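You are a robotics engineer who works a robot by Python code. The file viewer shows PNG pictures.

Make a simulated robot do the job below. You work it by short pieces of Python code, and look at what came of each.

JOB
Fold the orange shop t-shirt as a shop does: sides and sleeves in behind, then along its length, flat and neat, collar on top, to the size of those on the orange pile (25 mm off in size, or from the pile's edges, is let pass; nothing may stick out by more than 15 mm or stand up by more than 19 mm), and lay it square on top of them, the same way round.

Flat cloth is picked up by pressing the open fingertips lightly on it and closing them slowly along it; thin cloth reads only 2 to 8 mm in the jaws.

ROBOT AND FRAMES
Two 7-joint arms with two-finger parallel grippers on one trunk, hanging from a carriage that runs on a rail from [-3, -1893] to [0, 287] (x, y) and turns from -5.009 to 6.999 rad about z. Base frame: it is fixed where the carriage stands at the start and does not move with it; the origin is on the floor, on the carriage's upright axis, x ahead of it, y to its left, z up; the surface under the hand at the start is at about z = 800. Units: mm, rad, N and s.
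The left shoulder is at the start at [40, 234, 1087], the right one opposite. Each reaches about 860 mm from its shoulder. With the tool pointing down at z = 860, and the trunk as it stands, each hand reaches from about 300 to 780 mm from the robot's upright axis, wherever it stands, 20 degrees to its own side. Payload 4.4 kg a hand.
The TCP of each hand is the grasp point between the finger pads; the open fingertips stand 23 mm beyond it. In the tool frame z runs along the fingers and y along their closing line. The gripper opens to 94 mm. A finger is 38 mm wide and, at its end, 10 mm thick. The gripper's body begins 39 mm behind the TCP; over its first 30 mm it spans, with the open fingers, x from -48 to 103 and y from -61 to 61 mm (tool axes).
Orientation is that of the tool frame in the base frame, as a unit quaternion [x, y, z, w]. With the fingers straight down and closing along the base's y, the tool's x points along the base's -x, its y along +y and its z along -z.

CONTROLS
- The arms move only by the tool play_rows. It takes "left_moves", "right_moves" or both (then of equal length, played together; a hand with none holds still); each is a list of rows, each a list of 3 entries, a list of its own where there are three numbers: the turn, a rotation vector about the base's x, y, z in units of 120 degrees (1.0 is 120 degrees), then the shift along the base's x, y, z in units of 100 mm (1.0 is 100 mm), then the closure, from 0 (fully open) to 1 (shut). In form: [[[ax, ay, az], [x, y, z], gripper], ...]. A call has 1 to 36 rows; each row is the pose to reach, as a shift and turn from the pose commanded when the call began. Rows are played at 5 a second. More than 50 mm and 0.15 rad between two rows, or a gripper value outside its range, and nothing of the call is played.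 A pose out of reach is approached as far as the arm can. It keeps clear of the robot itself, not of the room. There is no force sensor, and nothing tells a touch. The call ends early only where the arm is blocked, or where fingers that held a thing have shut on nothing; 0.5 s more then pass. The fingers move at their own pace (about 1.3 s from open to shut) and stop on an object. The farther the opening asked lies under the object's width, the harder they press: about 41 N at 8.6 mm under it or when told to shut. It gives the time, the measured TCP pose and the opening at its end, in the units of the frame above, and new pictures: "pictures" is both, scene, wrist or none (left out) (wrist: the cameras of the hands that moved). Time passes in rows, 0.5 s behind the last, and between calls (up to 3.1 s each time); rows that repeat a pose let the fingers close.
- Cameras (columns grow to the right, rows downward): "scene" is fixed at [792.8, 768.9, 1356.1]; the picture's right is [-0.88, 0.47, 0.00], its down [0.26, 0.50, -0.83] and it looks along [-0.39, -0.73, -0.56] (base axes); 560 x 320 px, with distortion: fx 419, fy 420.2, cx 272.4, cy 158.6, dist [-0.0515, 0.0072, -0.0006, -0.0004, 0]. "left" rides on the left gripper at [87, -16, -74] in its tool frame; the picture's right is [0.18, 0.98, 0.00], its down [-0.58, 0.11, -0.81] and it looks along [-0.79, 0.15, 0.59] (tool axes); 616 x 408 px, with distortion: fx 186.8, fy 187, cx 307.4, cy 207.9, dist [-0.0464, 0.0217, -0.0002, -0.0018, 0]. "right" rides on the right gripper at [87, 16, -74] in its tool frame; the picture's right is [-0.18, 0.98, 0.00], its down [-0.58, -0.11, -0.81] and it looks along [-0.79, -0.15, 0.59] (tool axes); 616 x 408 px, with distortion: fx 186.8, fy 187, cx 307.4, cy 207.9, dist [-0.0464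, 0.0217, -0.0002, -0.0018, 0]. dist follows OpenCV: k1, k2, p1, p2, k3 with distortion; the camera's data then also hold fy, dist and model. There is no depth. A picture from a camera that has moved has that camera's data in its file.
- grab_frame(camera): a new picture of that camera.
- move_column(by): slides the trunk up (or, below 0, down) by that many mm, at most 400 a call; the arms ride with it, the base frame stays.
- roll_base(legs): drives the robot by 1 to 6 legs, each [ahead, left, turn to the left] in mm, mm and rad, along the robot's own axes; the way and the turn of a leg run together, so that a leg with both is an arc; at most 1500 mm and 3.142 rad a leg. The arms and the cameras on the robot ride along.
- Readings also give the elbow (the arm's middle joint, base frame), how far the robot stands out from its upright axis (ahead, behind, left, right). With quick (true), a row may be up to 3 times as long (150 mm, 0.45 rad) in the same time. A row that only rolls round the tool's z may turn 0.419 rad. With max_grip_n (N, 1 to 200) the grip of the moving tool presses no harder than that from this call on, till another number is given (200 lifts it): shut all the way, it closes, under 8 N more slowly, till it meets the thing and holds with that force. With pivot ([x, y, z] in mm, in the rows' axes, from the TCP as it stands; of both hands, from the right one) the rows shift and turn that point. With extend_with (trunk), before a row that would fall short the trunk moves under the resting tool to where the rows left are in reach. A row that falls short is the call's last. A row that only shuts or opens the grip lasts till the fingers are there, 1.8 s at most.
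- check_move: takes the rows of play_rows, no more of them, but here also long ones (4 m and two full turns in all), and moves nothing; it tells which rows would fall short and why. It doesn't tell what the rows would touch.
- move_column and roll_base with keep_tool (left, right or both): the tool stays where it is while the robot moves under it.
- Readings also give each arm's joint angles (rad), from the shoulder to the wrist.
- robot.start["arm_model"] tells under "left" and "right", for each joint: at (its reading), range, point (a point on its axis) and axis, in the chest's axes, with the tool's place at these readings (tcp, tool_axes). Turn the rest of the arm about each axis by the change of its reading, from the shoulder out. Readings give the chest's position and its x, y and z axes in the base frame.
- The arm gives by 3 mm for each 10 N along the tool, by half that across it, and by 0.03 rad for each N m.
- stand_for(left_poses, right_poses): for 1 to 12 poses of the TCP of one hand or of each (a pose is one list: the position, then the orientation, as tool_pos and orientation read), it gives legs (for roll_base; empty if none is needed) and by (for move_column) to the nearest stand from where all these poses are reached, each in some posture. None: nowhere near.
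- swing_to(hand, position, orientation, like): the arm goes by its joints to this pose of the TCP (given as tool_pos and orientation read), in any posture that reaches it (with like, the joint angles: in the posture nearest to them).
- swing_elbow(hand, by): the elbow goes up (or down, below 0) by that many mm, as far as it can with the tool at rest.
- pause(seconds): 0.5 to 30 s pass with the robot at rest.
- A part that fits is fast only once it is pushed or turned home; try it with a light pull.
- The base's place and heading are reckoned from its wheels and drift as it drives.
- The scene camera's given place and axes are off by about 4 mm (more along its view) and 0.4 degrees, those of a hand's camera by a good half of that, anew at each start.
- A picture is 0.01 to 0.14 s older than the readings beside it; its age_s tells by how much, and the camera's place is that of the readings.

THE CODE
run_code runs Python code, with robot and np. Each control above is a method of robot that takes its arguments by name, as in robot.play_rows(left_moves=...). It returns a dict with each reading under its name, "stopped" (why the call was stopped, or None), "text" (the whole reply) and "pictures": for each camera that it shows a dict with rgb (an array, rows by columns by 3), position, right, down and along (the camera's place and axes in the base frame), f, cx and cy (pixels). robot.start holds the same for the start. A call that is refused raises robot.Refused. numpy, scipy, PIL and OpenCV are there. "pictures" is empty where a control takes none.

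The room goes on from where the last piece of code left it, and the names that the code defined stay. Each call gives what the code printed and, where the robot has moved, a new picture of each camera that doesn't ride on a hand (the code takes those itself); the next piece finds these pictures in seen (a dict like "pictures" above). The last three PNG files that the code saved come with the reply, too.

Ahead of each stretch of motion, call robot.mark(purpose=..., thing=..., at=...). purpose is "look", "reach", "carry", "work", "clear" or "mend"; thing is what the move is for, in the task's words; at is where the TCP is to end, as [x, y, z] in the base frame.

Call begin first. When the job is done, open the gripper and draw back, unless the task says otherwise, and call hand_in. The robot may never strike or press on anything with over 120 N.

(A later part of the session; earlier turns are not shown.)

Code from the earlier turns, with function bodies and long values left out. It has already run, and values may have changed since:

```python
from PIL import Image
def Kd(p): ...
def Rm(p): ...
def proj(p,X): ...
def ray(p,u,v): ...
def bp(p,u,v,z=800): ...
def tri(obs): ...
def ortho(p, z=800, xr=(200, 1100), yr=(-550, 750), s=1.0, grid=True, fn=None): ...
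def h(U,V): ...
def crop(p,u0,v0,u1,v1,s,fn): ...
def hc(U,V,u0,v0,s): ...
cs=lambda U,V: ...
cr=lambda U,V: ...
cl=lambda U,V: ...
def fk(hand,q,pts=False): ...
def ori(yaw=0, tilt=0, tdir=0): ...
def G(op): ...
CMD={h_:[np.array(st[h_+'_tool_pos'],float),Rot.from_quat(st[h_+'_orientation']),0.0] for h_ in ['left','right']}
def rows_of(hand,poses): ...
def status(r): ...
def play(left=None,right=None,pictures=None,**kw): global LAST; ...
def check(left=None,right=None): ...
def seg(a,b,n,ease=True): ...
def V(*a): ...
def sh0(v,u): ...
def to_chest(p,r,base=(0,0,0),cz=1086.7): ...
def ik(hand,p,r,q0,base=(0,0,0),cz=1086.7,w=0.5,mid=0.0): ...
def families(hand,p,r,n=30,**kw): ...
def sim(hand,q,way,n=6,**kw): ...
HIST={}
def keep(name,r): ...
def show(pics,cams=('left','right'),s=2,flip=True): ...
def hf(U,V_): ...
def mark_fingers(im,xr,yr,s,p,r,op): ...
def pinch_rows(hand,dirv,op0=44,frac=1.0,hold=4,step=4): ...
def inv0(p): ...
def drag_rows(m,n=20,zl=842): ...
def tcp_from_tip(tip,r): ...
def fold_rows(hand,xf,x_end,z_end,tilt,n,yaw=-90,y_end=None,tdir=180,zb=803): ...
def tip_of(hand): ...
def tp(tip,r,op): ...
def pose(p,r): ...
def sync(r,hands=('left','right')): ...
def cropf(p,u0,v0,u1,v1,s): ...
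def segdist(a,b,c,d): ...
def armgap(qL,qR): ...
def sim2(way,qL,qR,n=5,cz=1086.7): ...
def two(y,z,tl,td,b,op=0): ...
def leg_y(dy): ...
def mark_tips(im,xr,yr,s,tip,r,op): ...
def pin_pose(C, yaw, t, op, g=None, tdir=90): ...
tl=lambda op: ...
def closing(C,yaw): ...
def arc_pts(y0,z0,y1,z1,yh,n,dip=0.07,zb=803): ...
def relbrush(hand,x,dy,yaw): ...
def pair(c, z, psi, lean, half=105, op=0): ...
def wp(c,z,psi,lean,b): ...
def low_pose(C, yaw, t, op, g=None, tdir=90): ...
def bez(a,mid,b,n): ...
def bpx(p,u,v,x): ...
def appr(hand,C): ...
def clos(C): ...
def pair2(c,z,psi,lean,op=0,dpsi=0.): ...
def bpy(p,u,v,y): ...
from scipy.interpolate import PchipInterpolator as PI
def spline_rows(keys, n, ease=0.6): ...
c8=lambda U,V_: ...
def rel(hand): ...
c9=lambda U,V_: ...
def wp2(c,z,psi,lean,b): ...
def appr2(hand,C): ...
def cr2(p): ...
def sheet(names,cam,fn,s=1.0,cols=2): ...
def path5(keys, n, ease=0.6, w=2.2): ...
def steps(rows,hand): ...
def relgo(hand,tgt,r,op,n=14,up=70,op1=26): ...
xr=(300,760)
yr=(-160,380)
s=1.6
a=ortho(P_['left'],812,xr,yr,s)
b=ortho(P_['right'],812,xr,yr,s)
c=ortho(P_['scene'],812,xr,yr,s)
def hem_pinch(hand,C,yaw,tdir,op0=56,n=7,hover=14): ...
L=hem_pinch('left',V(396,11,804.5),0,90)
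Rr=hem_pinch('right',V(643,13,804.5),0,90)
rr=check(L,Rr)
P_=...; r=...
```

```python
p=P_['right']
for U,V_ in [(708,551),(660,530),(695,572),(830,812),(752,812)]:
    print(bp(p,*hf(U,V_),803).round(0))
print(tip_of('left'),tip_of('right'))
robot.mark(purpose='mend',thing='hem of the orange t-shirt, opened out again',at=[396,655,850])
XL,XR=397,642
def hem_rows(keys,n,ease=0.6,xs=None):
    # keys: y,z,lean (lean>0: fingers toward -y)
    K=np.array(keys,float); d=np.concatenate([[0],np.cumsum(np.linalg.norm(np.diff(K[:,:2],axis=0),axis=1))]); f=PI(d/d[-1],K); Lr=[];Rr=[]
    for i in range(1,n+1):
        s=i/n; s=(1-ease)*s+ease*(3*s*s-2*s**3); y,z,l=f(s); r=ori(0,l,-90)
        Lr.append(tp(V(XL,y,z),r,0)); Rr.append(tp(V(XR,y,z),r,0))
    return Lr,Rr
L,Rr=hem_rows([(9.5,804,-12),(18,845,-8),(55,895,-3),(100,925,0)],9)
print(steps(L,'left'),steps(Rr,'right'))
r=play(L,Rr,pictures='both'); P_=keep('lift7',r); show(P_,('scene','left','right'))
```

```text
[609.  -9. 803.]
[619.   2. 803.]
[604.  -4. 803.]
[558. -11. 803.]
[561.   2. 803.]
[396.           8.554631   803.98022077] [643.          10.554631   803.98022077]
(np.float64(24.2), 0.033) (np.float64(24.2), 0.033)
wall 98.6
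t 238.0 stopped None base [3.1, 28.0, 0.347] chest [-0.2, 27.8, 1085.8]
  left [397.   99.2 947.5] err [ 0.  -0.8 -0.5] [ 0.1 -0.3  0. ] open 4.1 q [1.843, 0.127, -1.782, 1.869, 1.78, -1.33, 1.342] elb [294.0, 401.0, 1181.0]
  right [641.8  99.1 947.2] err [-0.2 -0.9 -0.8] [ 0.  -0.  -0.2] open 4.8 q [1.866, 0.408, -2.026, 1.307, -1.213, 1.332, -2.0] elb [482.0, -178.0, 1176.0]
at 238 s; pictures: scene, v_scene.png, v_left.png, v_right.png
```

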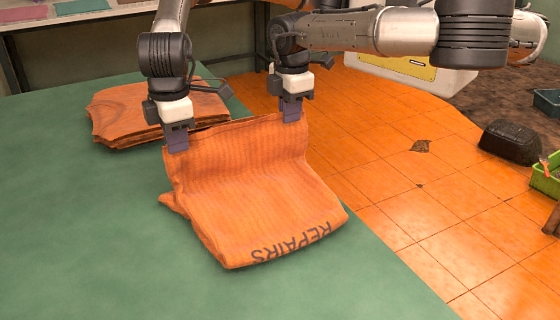

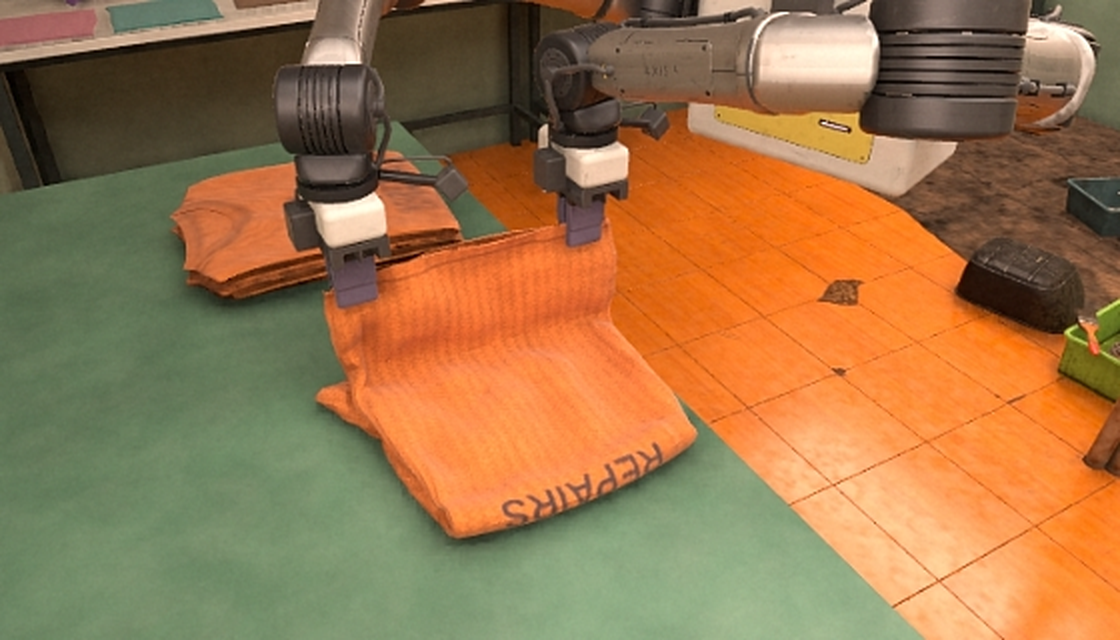

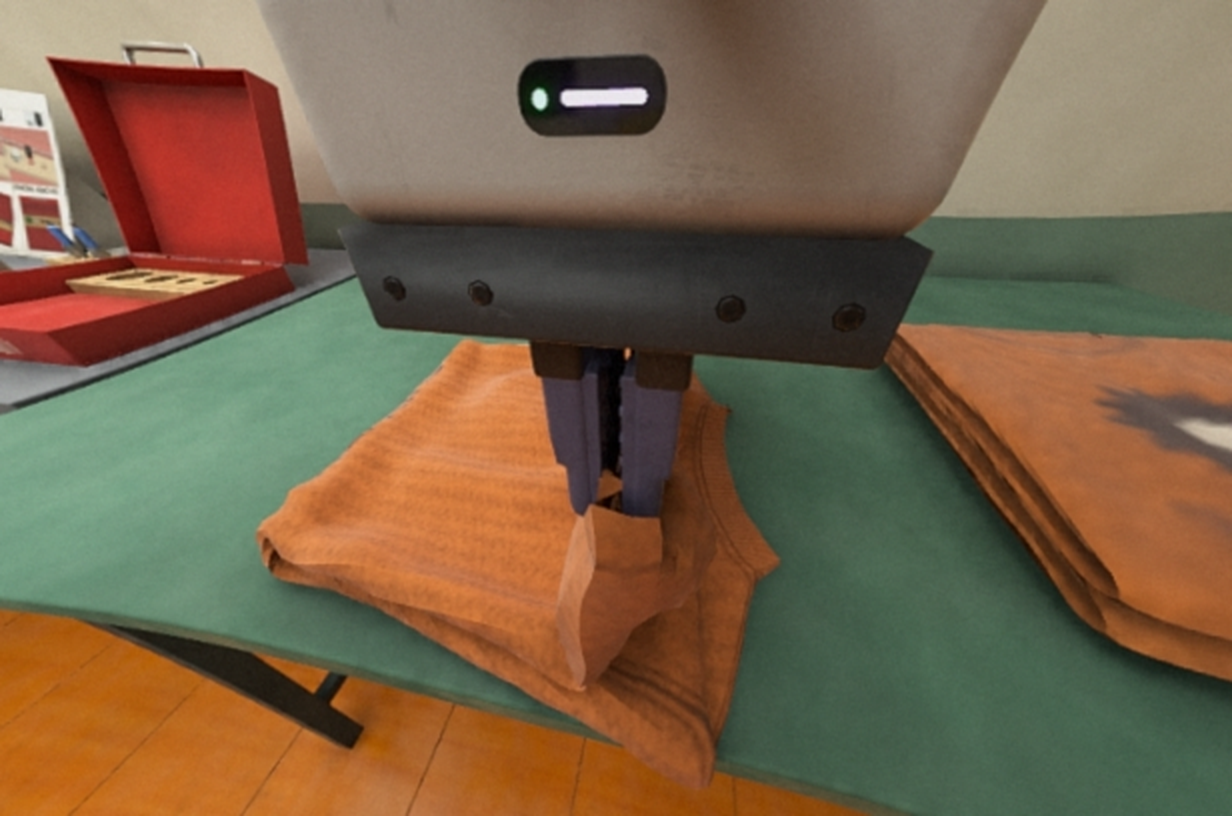

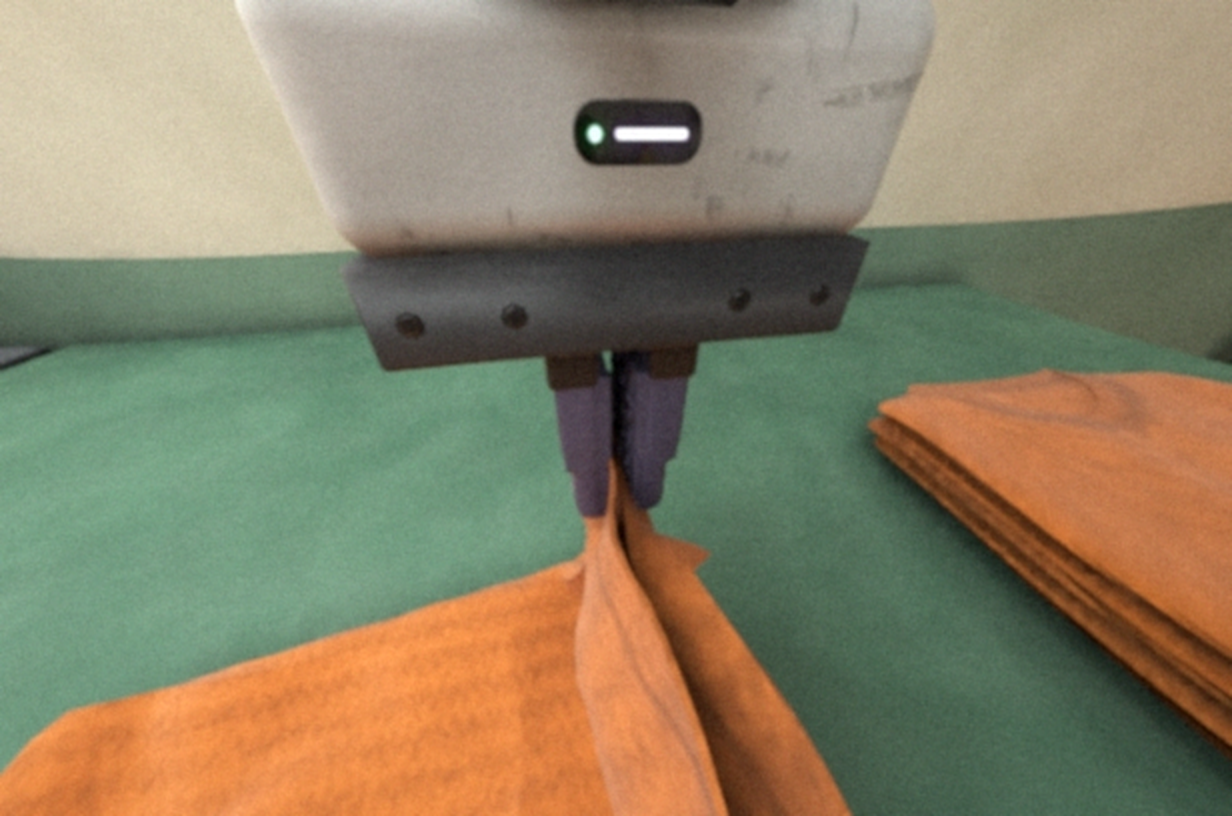

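```python
p=P_['left']
for U,V_,z in [(778,565,803),(730,410,803),(710,785,803),(262,545,815)]:
    print(bp(p,*hf(U,V_),z).round(0))
L,Rr=hem_rows([(100,925,0),(150,945,3),(200,955,5)],5)
r=play(L,Rr)
r=robot.roll_base(legs=[leg_y(256)]); LAST=r; sync(r); status(r)
print(tip_of('left'),tip_of('right'))
```

```text
[450.   7. 803.]
[607.  27. 803.]
[344.  50. 803.]
[396. 324. 815.]
wall 54.0
t 239.8 stopped None base [3.1, 28.0, 0.347] chest [-0.2, 27.9, 1086.9]
  left [397.1 201.6 976.8] err [ 0.1 -0.4 -1.1] [0.1 0.1 0.1] open 4.1 q [1.852, 0.428, -1.749, 1.957, 1.824, -1.346, 1.141] elb [236.0, 497.0, 1180.0]
  right [641.4 201.7 977.6] err [-0.6 -0.3 -0.3] [-0.2 -0.  -0.2] open 4.8 q [1.824, 0.079, -1.984, 0.89, -1.168, 1.518, -2.059] elb [462.0, -56.0, 1169.0]
t 242.4 stopped None base [1.1, 281.9, 0.342] chest [0.8, 279.8, 1086.9]
  left [398.5 451.5 977.5] err [0. 0. 0.] [0. 0. 0.] open 4.1 q [1.854, 0.426, -1.749, 1.957, 1.826, -1.346, 1.143] elb [239.0, 748.0, 1180.0]
  right [643.5 451.  977.2] err [0. 0. 0.] [0. 0. 0.] open 4.8 q [1.822, 0.079, -1.984, 0.89, -1.168, 1.517, -2.061] elb [463.0, 195.0, 1168.0]
[398.45206091 449.52373151 954.5851126 ] [643.49379022 448.93214238 954.29314674]
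at 243 s; pictures: scene
```

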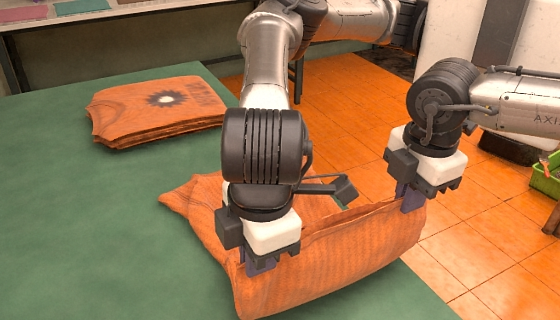

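```python
r=robot.roll_base(legs=[[0,0,float(np.radians(43)-LAST['robot x, y, heading'][2])]],keep_tool='both'); LAST=r; sync(r); status(r)
print(tip_of('left'),tip_of('right'))
y0=(tip_of('left')[1]+tip_of('right')[1])/2
L,Rr=hem_rows([(y0,955,5),(540,925,8),(615,870,8),(662,826,5)],11)
print(steps(L,'left'),steps(Rr,'right')); check(L,Rr)
pics={c:robot.grab_frame(camera=c)['pictures'][c] for c in ('left','right')}; HIST['apex7']=pics; show(pics)
```

```text
t 247.1 stopped None base [0.5, 280.8, 0.755] chest [0.4, 280.1, 1086.8]
  left [398.5 452.9 977.4] err [0. 0. 0.] [0. 0. 0.] open 4.1 q [1.806, -0.04, -1.676, 1.607, 1.855, -1.389, 0.866] elb [166.0, 694.0, 1171.0]
  right [643.  453.2 977. ] err [0. 0. 0.] [0. 0. 0.] open 4.8 q [1.997, 0.726, -2.121, 1.463, -1.241, 1.454, -1.77] elb [549.0, 160.1, 1195.0]
[398.50552215 451.06112284 954.47362872] [642.99576851 451.08637175 954.09732422]
(np.float64(29.7), 0.02) (np.float64(29.7), 0.02)
right hand would fall short: row 11 (row 11: the arm is stretched; short by 13.0 mm and 0.017 rad; no clear posture reaches the last pose from here; it does with the tool turned by [0.524, 0.0, 0.0] rad about the base axes; with extend_with the robot looks for a place from which the rows are in reach)
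at 248 s; pictures: scene, v_left.png, v_right.png
```

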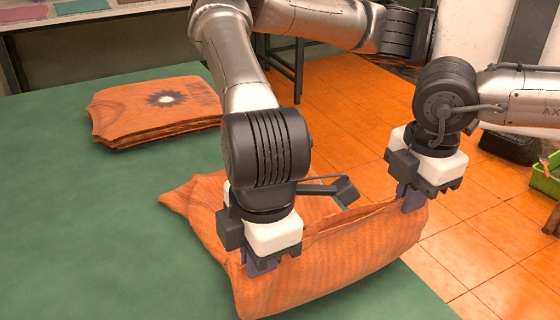

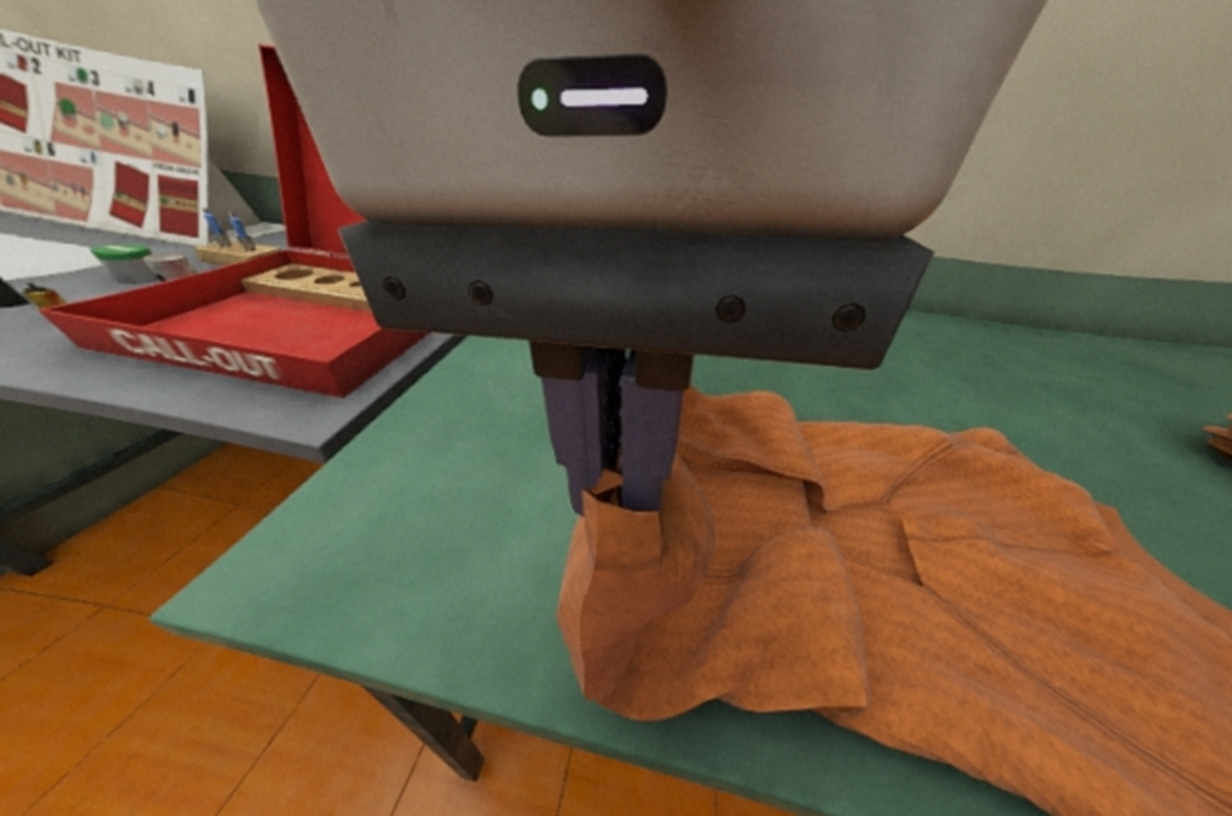

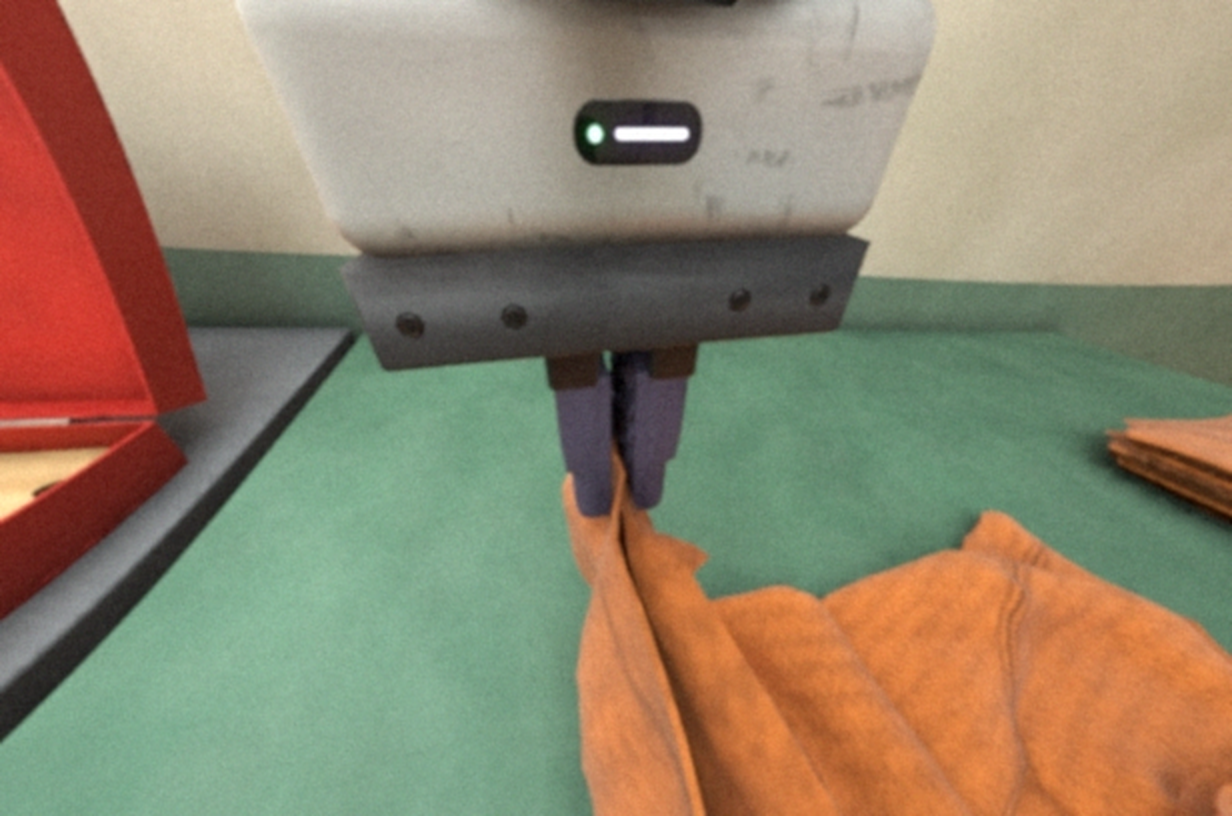

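```python
L,Rr=hem_rows([(y0,955,5),(540,925,8),(610,868,5),(648,830,-1),(657,815,-4)],12)
def rel_tip(a,x):
    out=[]
    for y,z,l,op in [(663,815,-5,16),(670,815,-6,28),(677,814,-8,28),(683,815,-10,28),(683,835,-8,30),(672,870,-4,36)]:
        out.append(tp(V(x,y,z),ori(0,l,-90),op))
    return a+out
L=rel_tip(L,XL);Rr=rel_tip(Rr,XR)
L+=seg(L[-1],tp(V(410,600,960),ori(0),50),6); Rr+=seg(Rr[-1],tp(V(625,560,960),ori(0),50),6)
print(steps(L,'left'),steps(Rr,'right')); rr=check(L,Rr)
if 'every row' in rr['text']:
    r=play(L,Rr,pictures='both'); P_=keep('open7',r); show(P_,('scene','left','right'))
```

```text
(np.float64(36.4), 0.07) (np.float64(36.4), 0.07)
every row is in reach
wall 138.0
t 252.9 stopped None base [0.5, 280.8, 0.755] chest [0.5, 280.0, 1086.3]
  left [410.4 599.6 982.8] err [ 0.4 -0.4 -0.2] [ 0.3  0.  -0.2] open 49.9 q [1.803, 0.147, -1.721, 1.492, 1.805, -1.48, 0.56] elb [119.0, 747.0, 1168.0]
  right [625.  559.5 983.1] err [ 0.  -0.5  0.1] [0.2 0.1 0. ] open 49.9 q [1.908, 0.501, -2.028, 1.225, -1.189, 1.405, -1.763] elb [535.0, 247.0, 1186.0]
at 253 s; pictures: scene, v_scene.png, v_left.png, v_right.png
```

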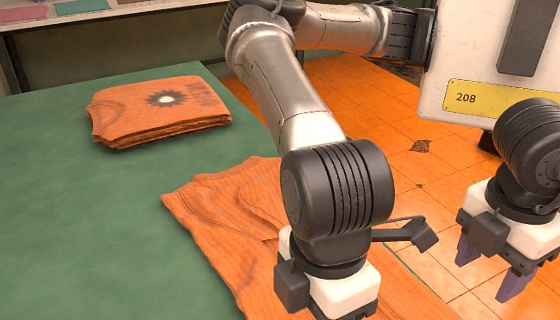

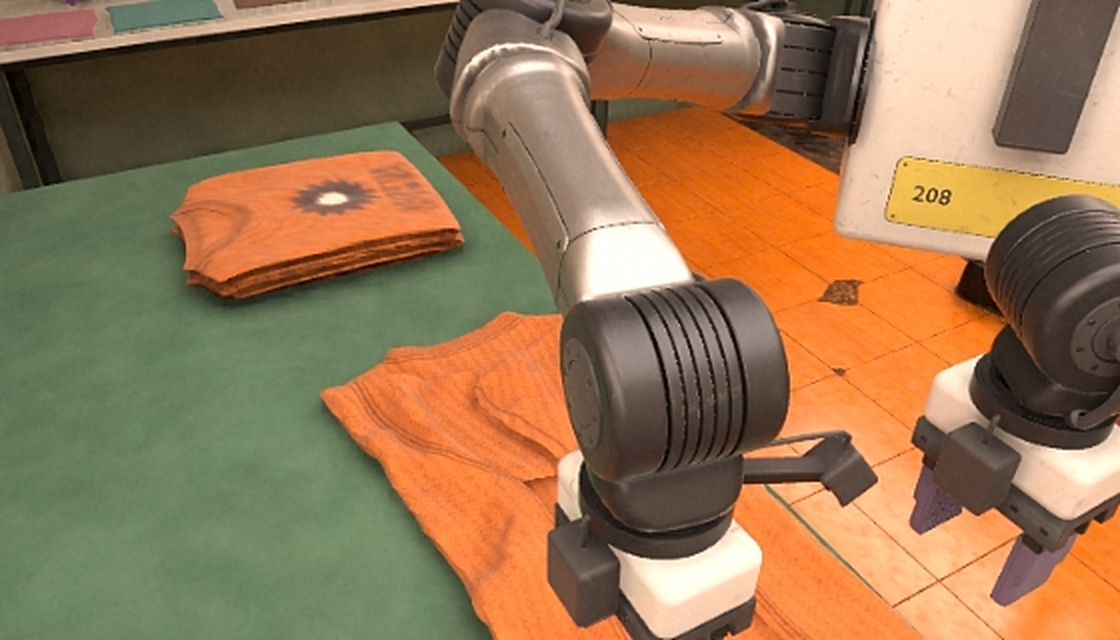

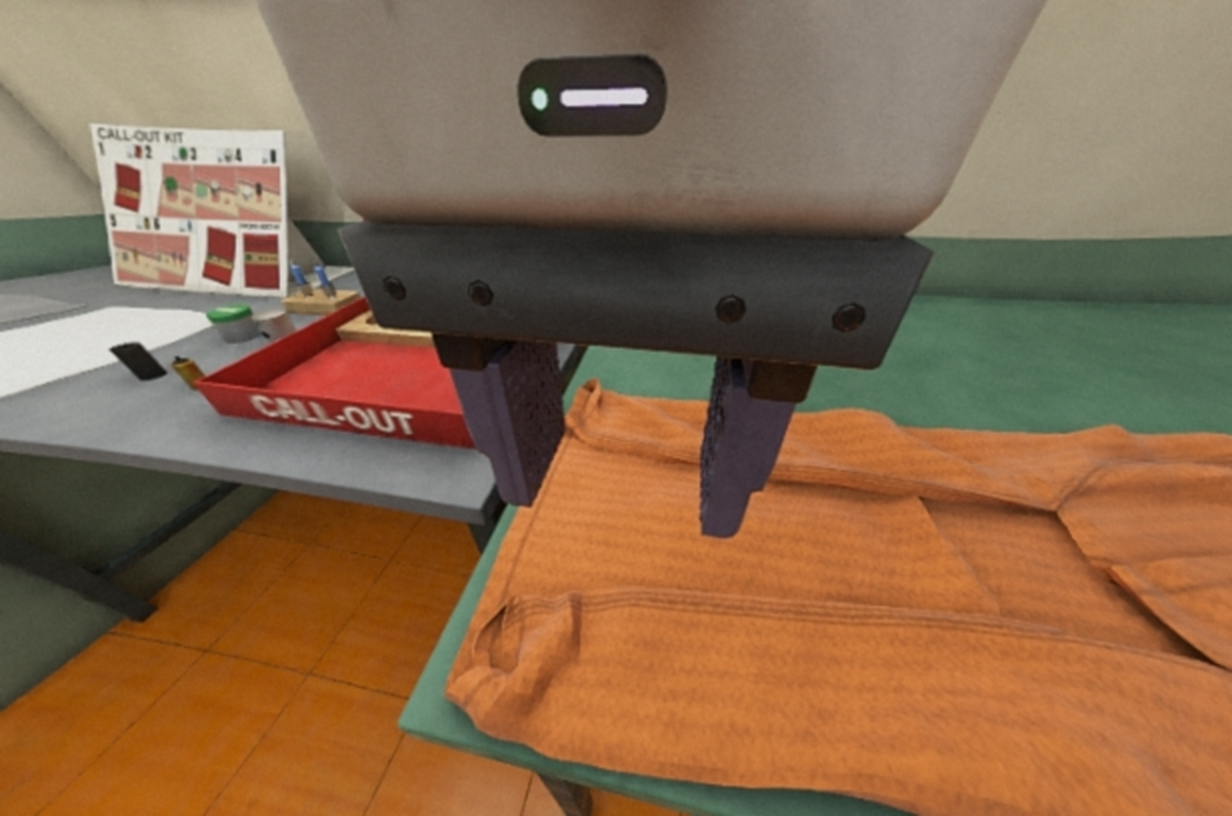

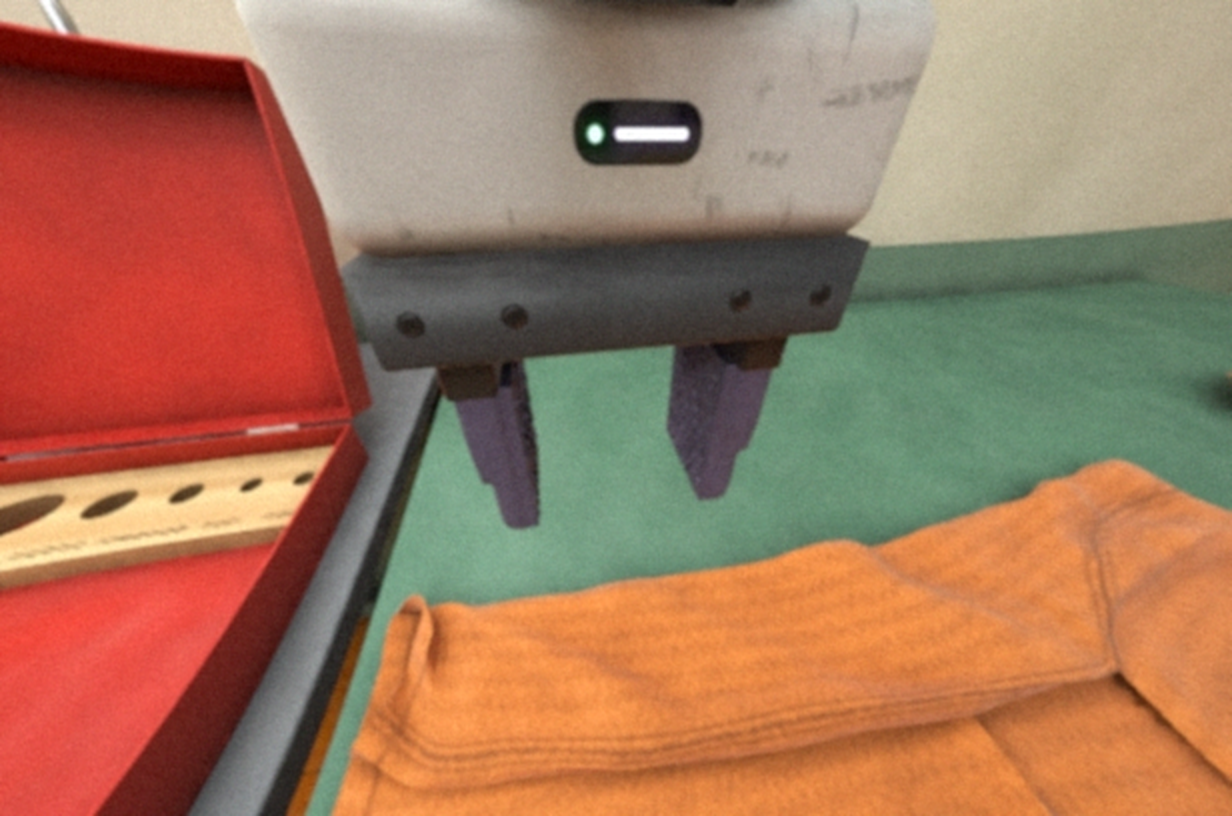

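```python
xr=(300,760);yr=(-60,760);s=1.6
a=ortho(P_['left'],808,xr,yr,s); b=ortho(P_['right'],808,xr,yr,s); c=ortho(P_['scene'],808,xr,yr,s); d=ortho(HIST['apex7']['left'],808,xr,yr,s)
Image.fromarray(np.vstack([a,b])).save('a.png'); Image.fromarray(np.vstack([c,d])).save('b.png')
```

```text
at 253 s; pictures: a.png, b.png
```

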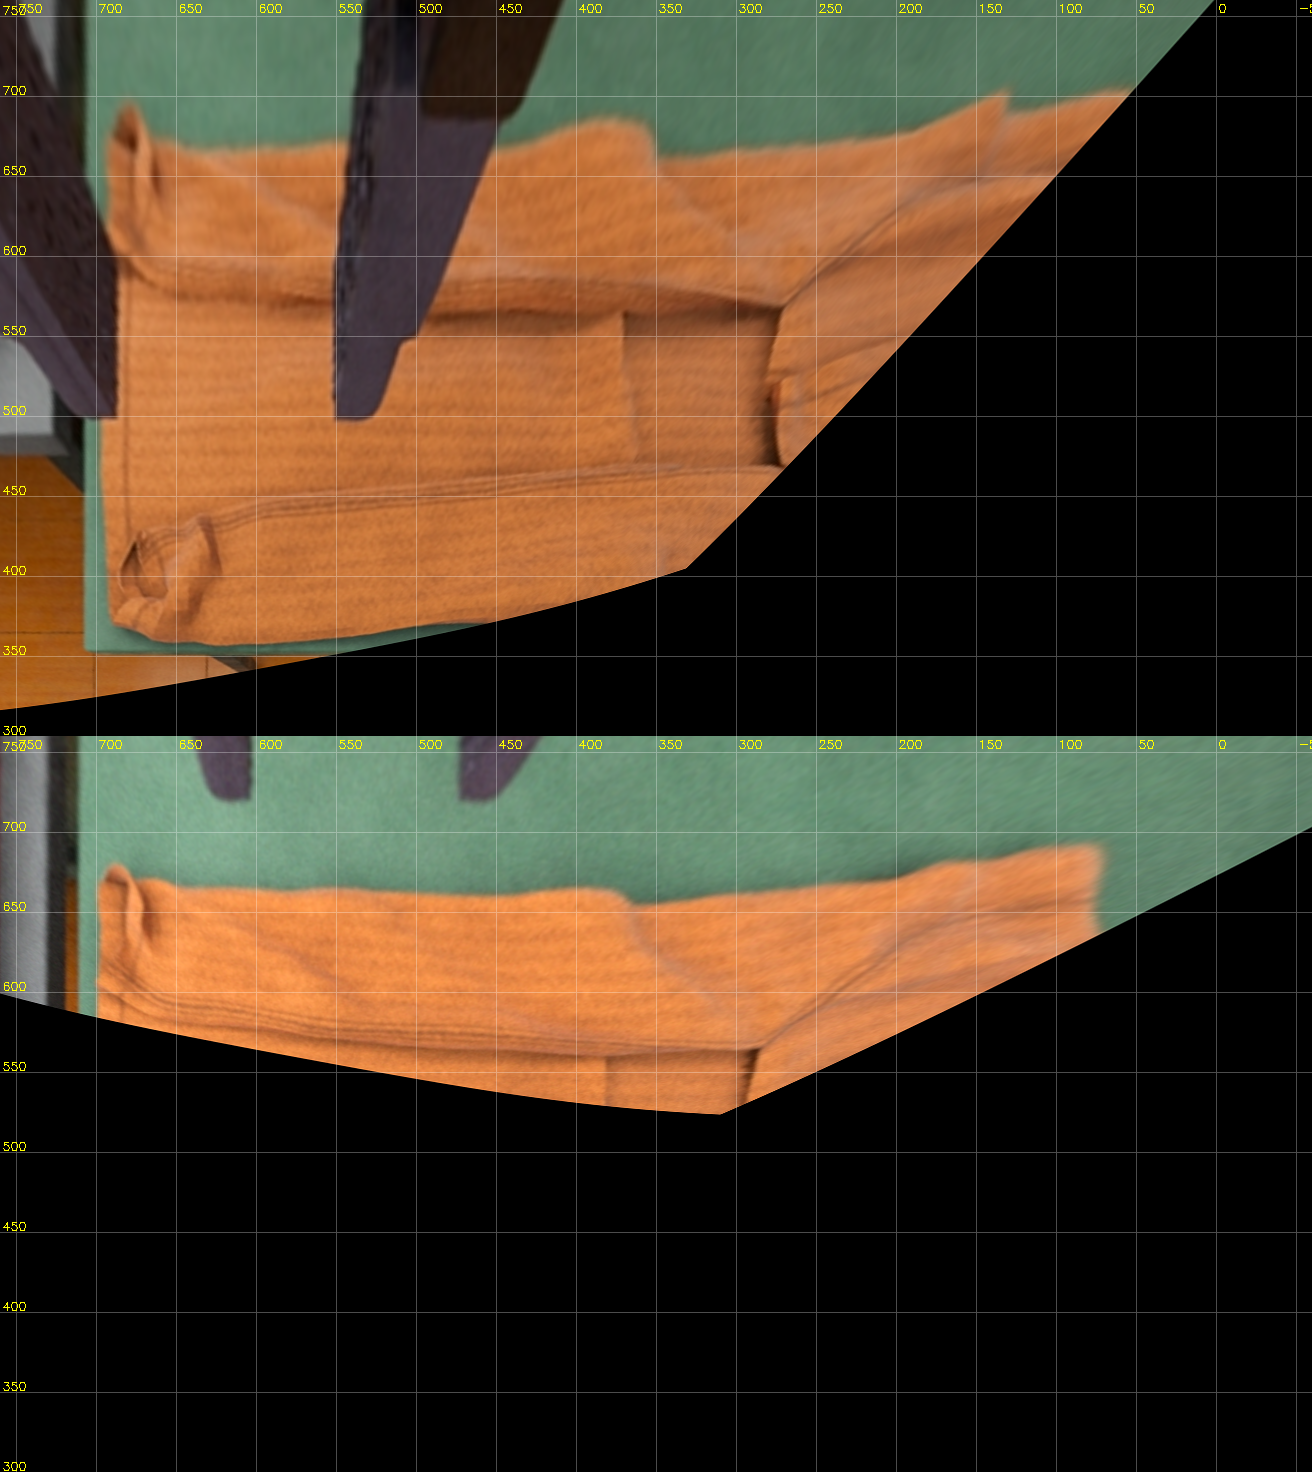

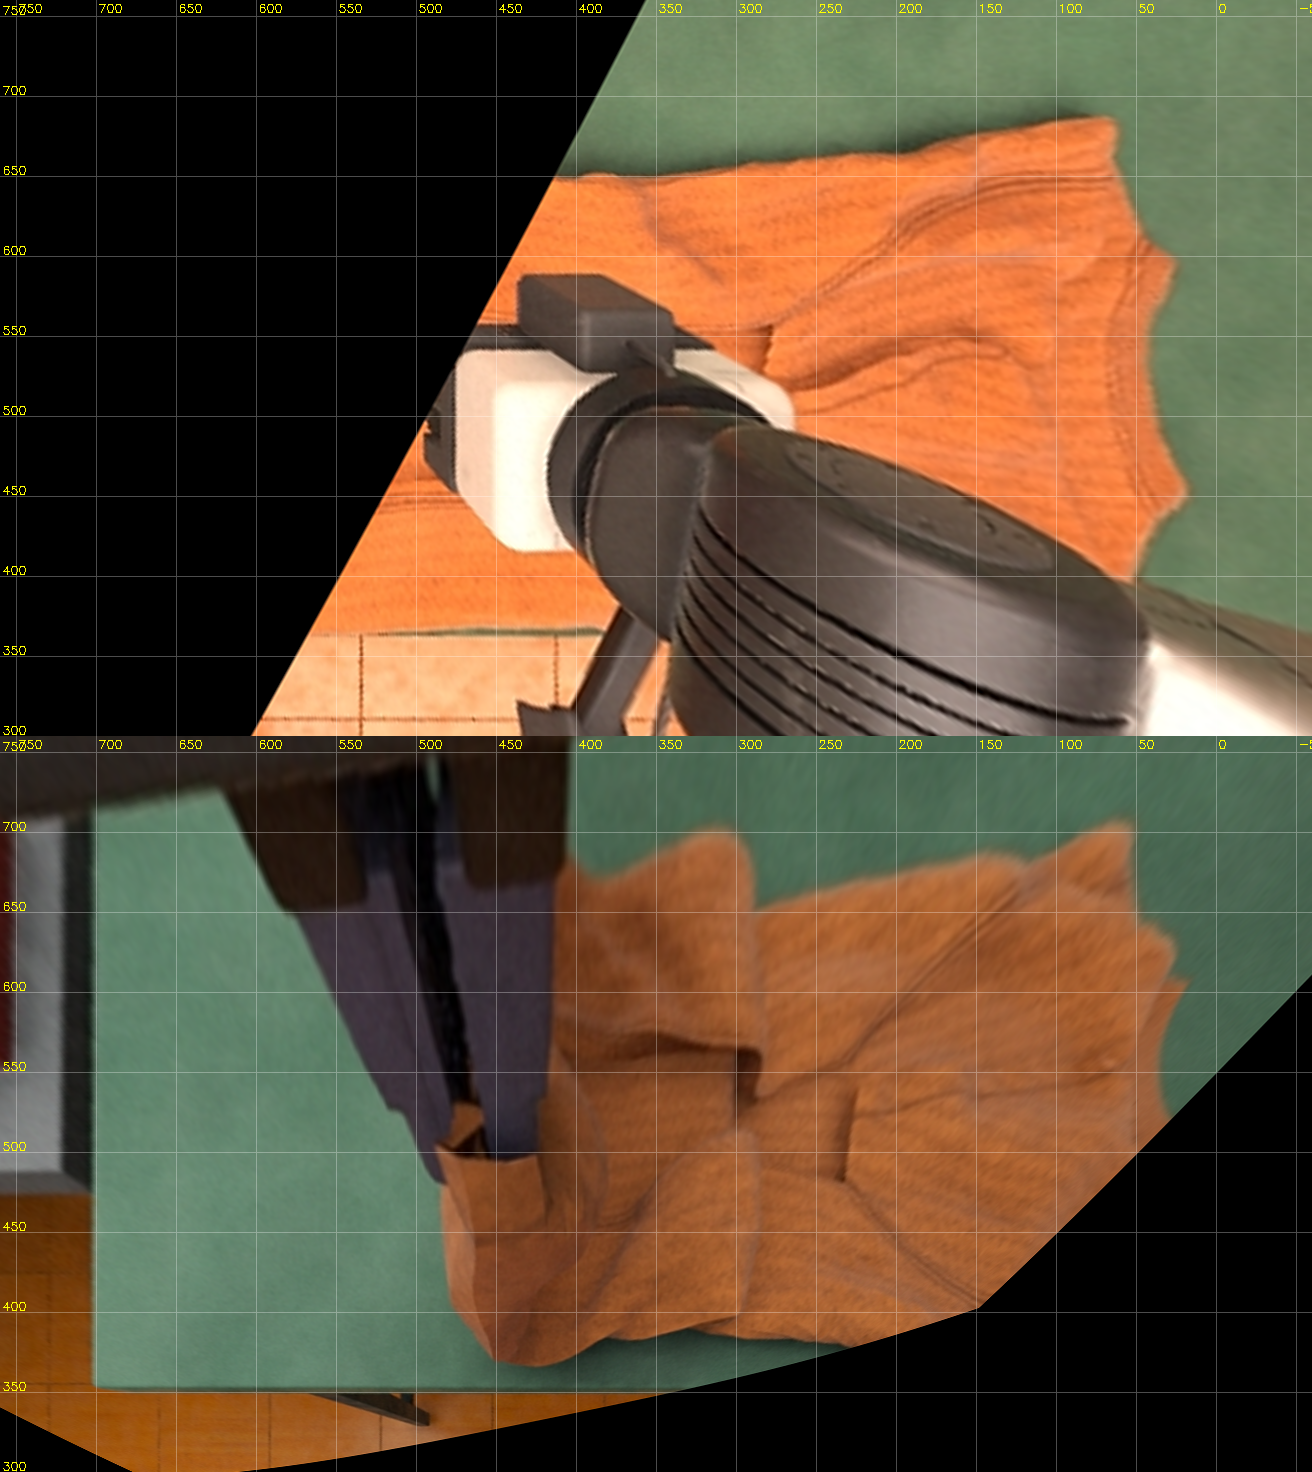

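```python
robot.mark(purpose='mend',thing='collar end of the orange t-shirt',at=[570,-100,983])
r=robot.roll_base(legs=[[0,0,float(np.radians(-14)-LAST['robot x, y, heading'][2])]]); LAST=r; sync(r); status(r)
pics={c:robot.grab_frame(camera=c)['pictures'][c] for c in ('scene','left','right')}; HIST['look8']=P_=pics; show(pics,('scene','left','right'))
```

```text
t 255.9 stopped None base [-5.9, 279.0, -0.242] chest [0.6, 280.4, 1086.4]
  left [491.7 110.7 983. ] err [0. 0. 0.] [0. 0. 0.] open 49.9 q [1.803, 0.148, -1.719, 1.494, 1.805, -1.48, 0.56] elb [457.0, 435.0, 1168.0]
  right [575.2 -91.  982.7] err [0. 0. 0.] [0. 0. 0.] open 49.9 q [1.906, 0.499, -2.028, 1.223, -1.189, 1.407, -1.765] elb [264.0, -186.0, 1186.0]
at 256 s; pictures: scene, v_scene.png, v_left.png, v_right.png
```

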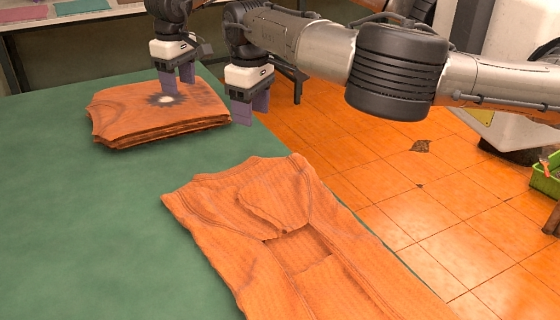

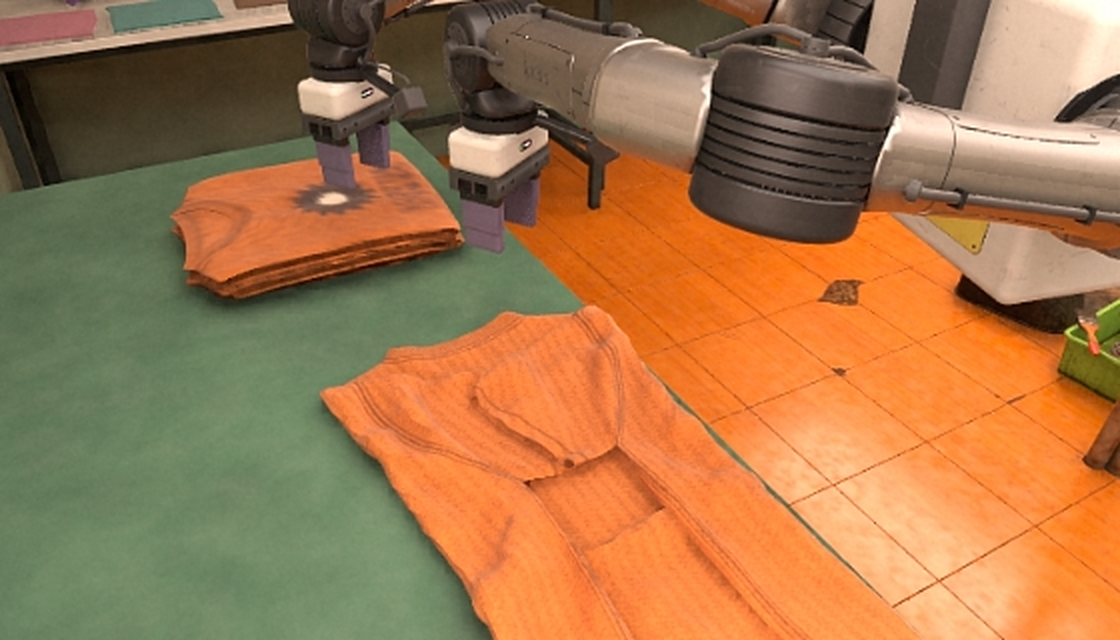

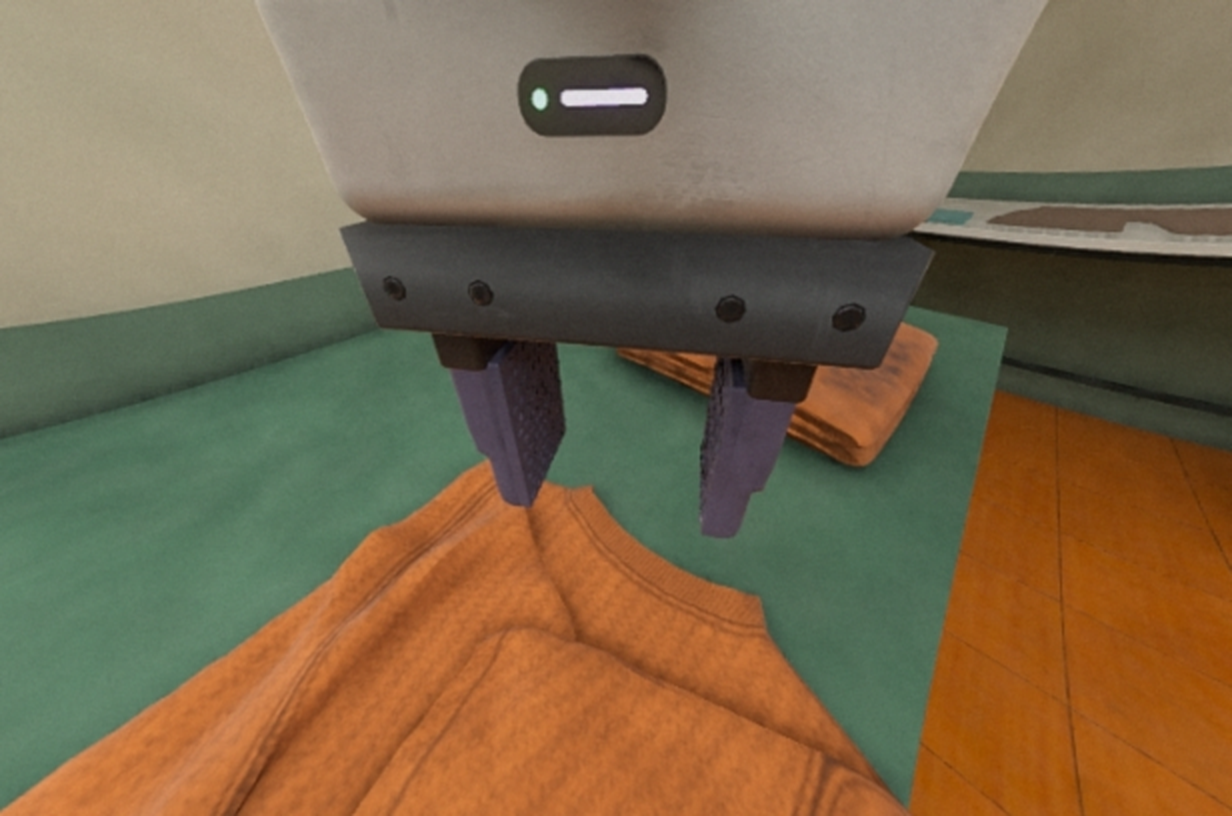

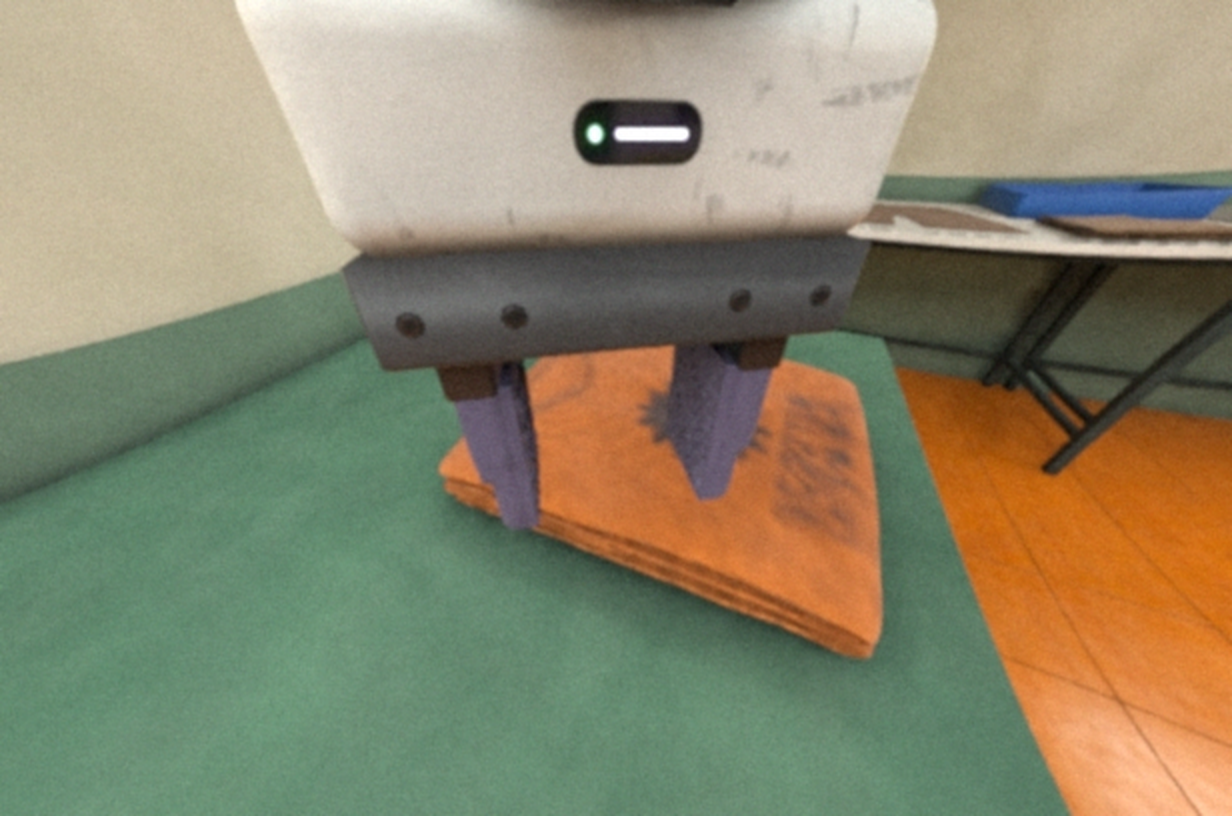

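```python
xr=(310,730);yr=(-40,460);s=2
a=ortho(P_['left'],810,xr,yr,s); c=ortho(P_['scene'],810,xr,yr,s)
Image.fromarray(np.hstack([a,c])).save('a.png')
crop(P_['scene'],150,140,370,290,5,'b.png')
xr=(310,730);yr=(200,720)
Image.fromarray(np.hstack([ortho(HIST['comb1']['left'],812,xr,yr,1.6),ortho(HIST['sweep1']['left'],812,xr,yr,1.6)])).save('c.png')
```

```text
at 256 s; pictures: a.png, b.png, c.png
```

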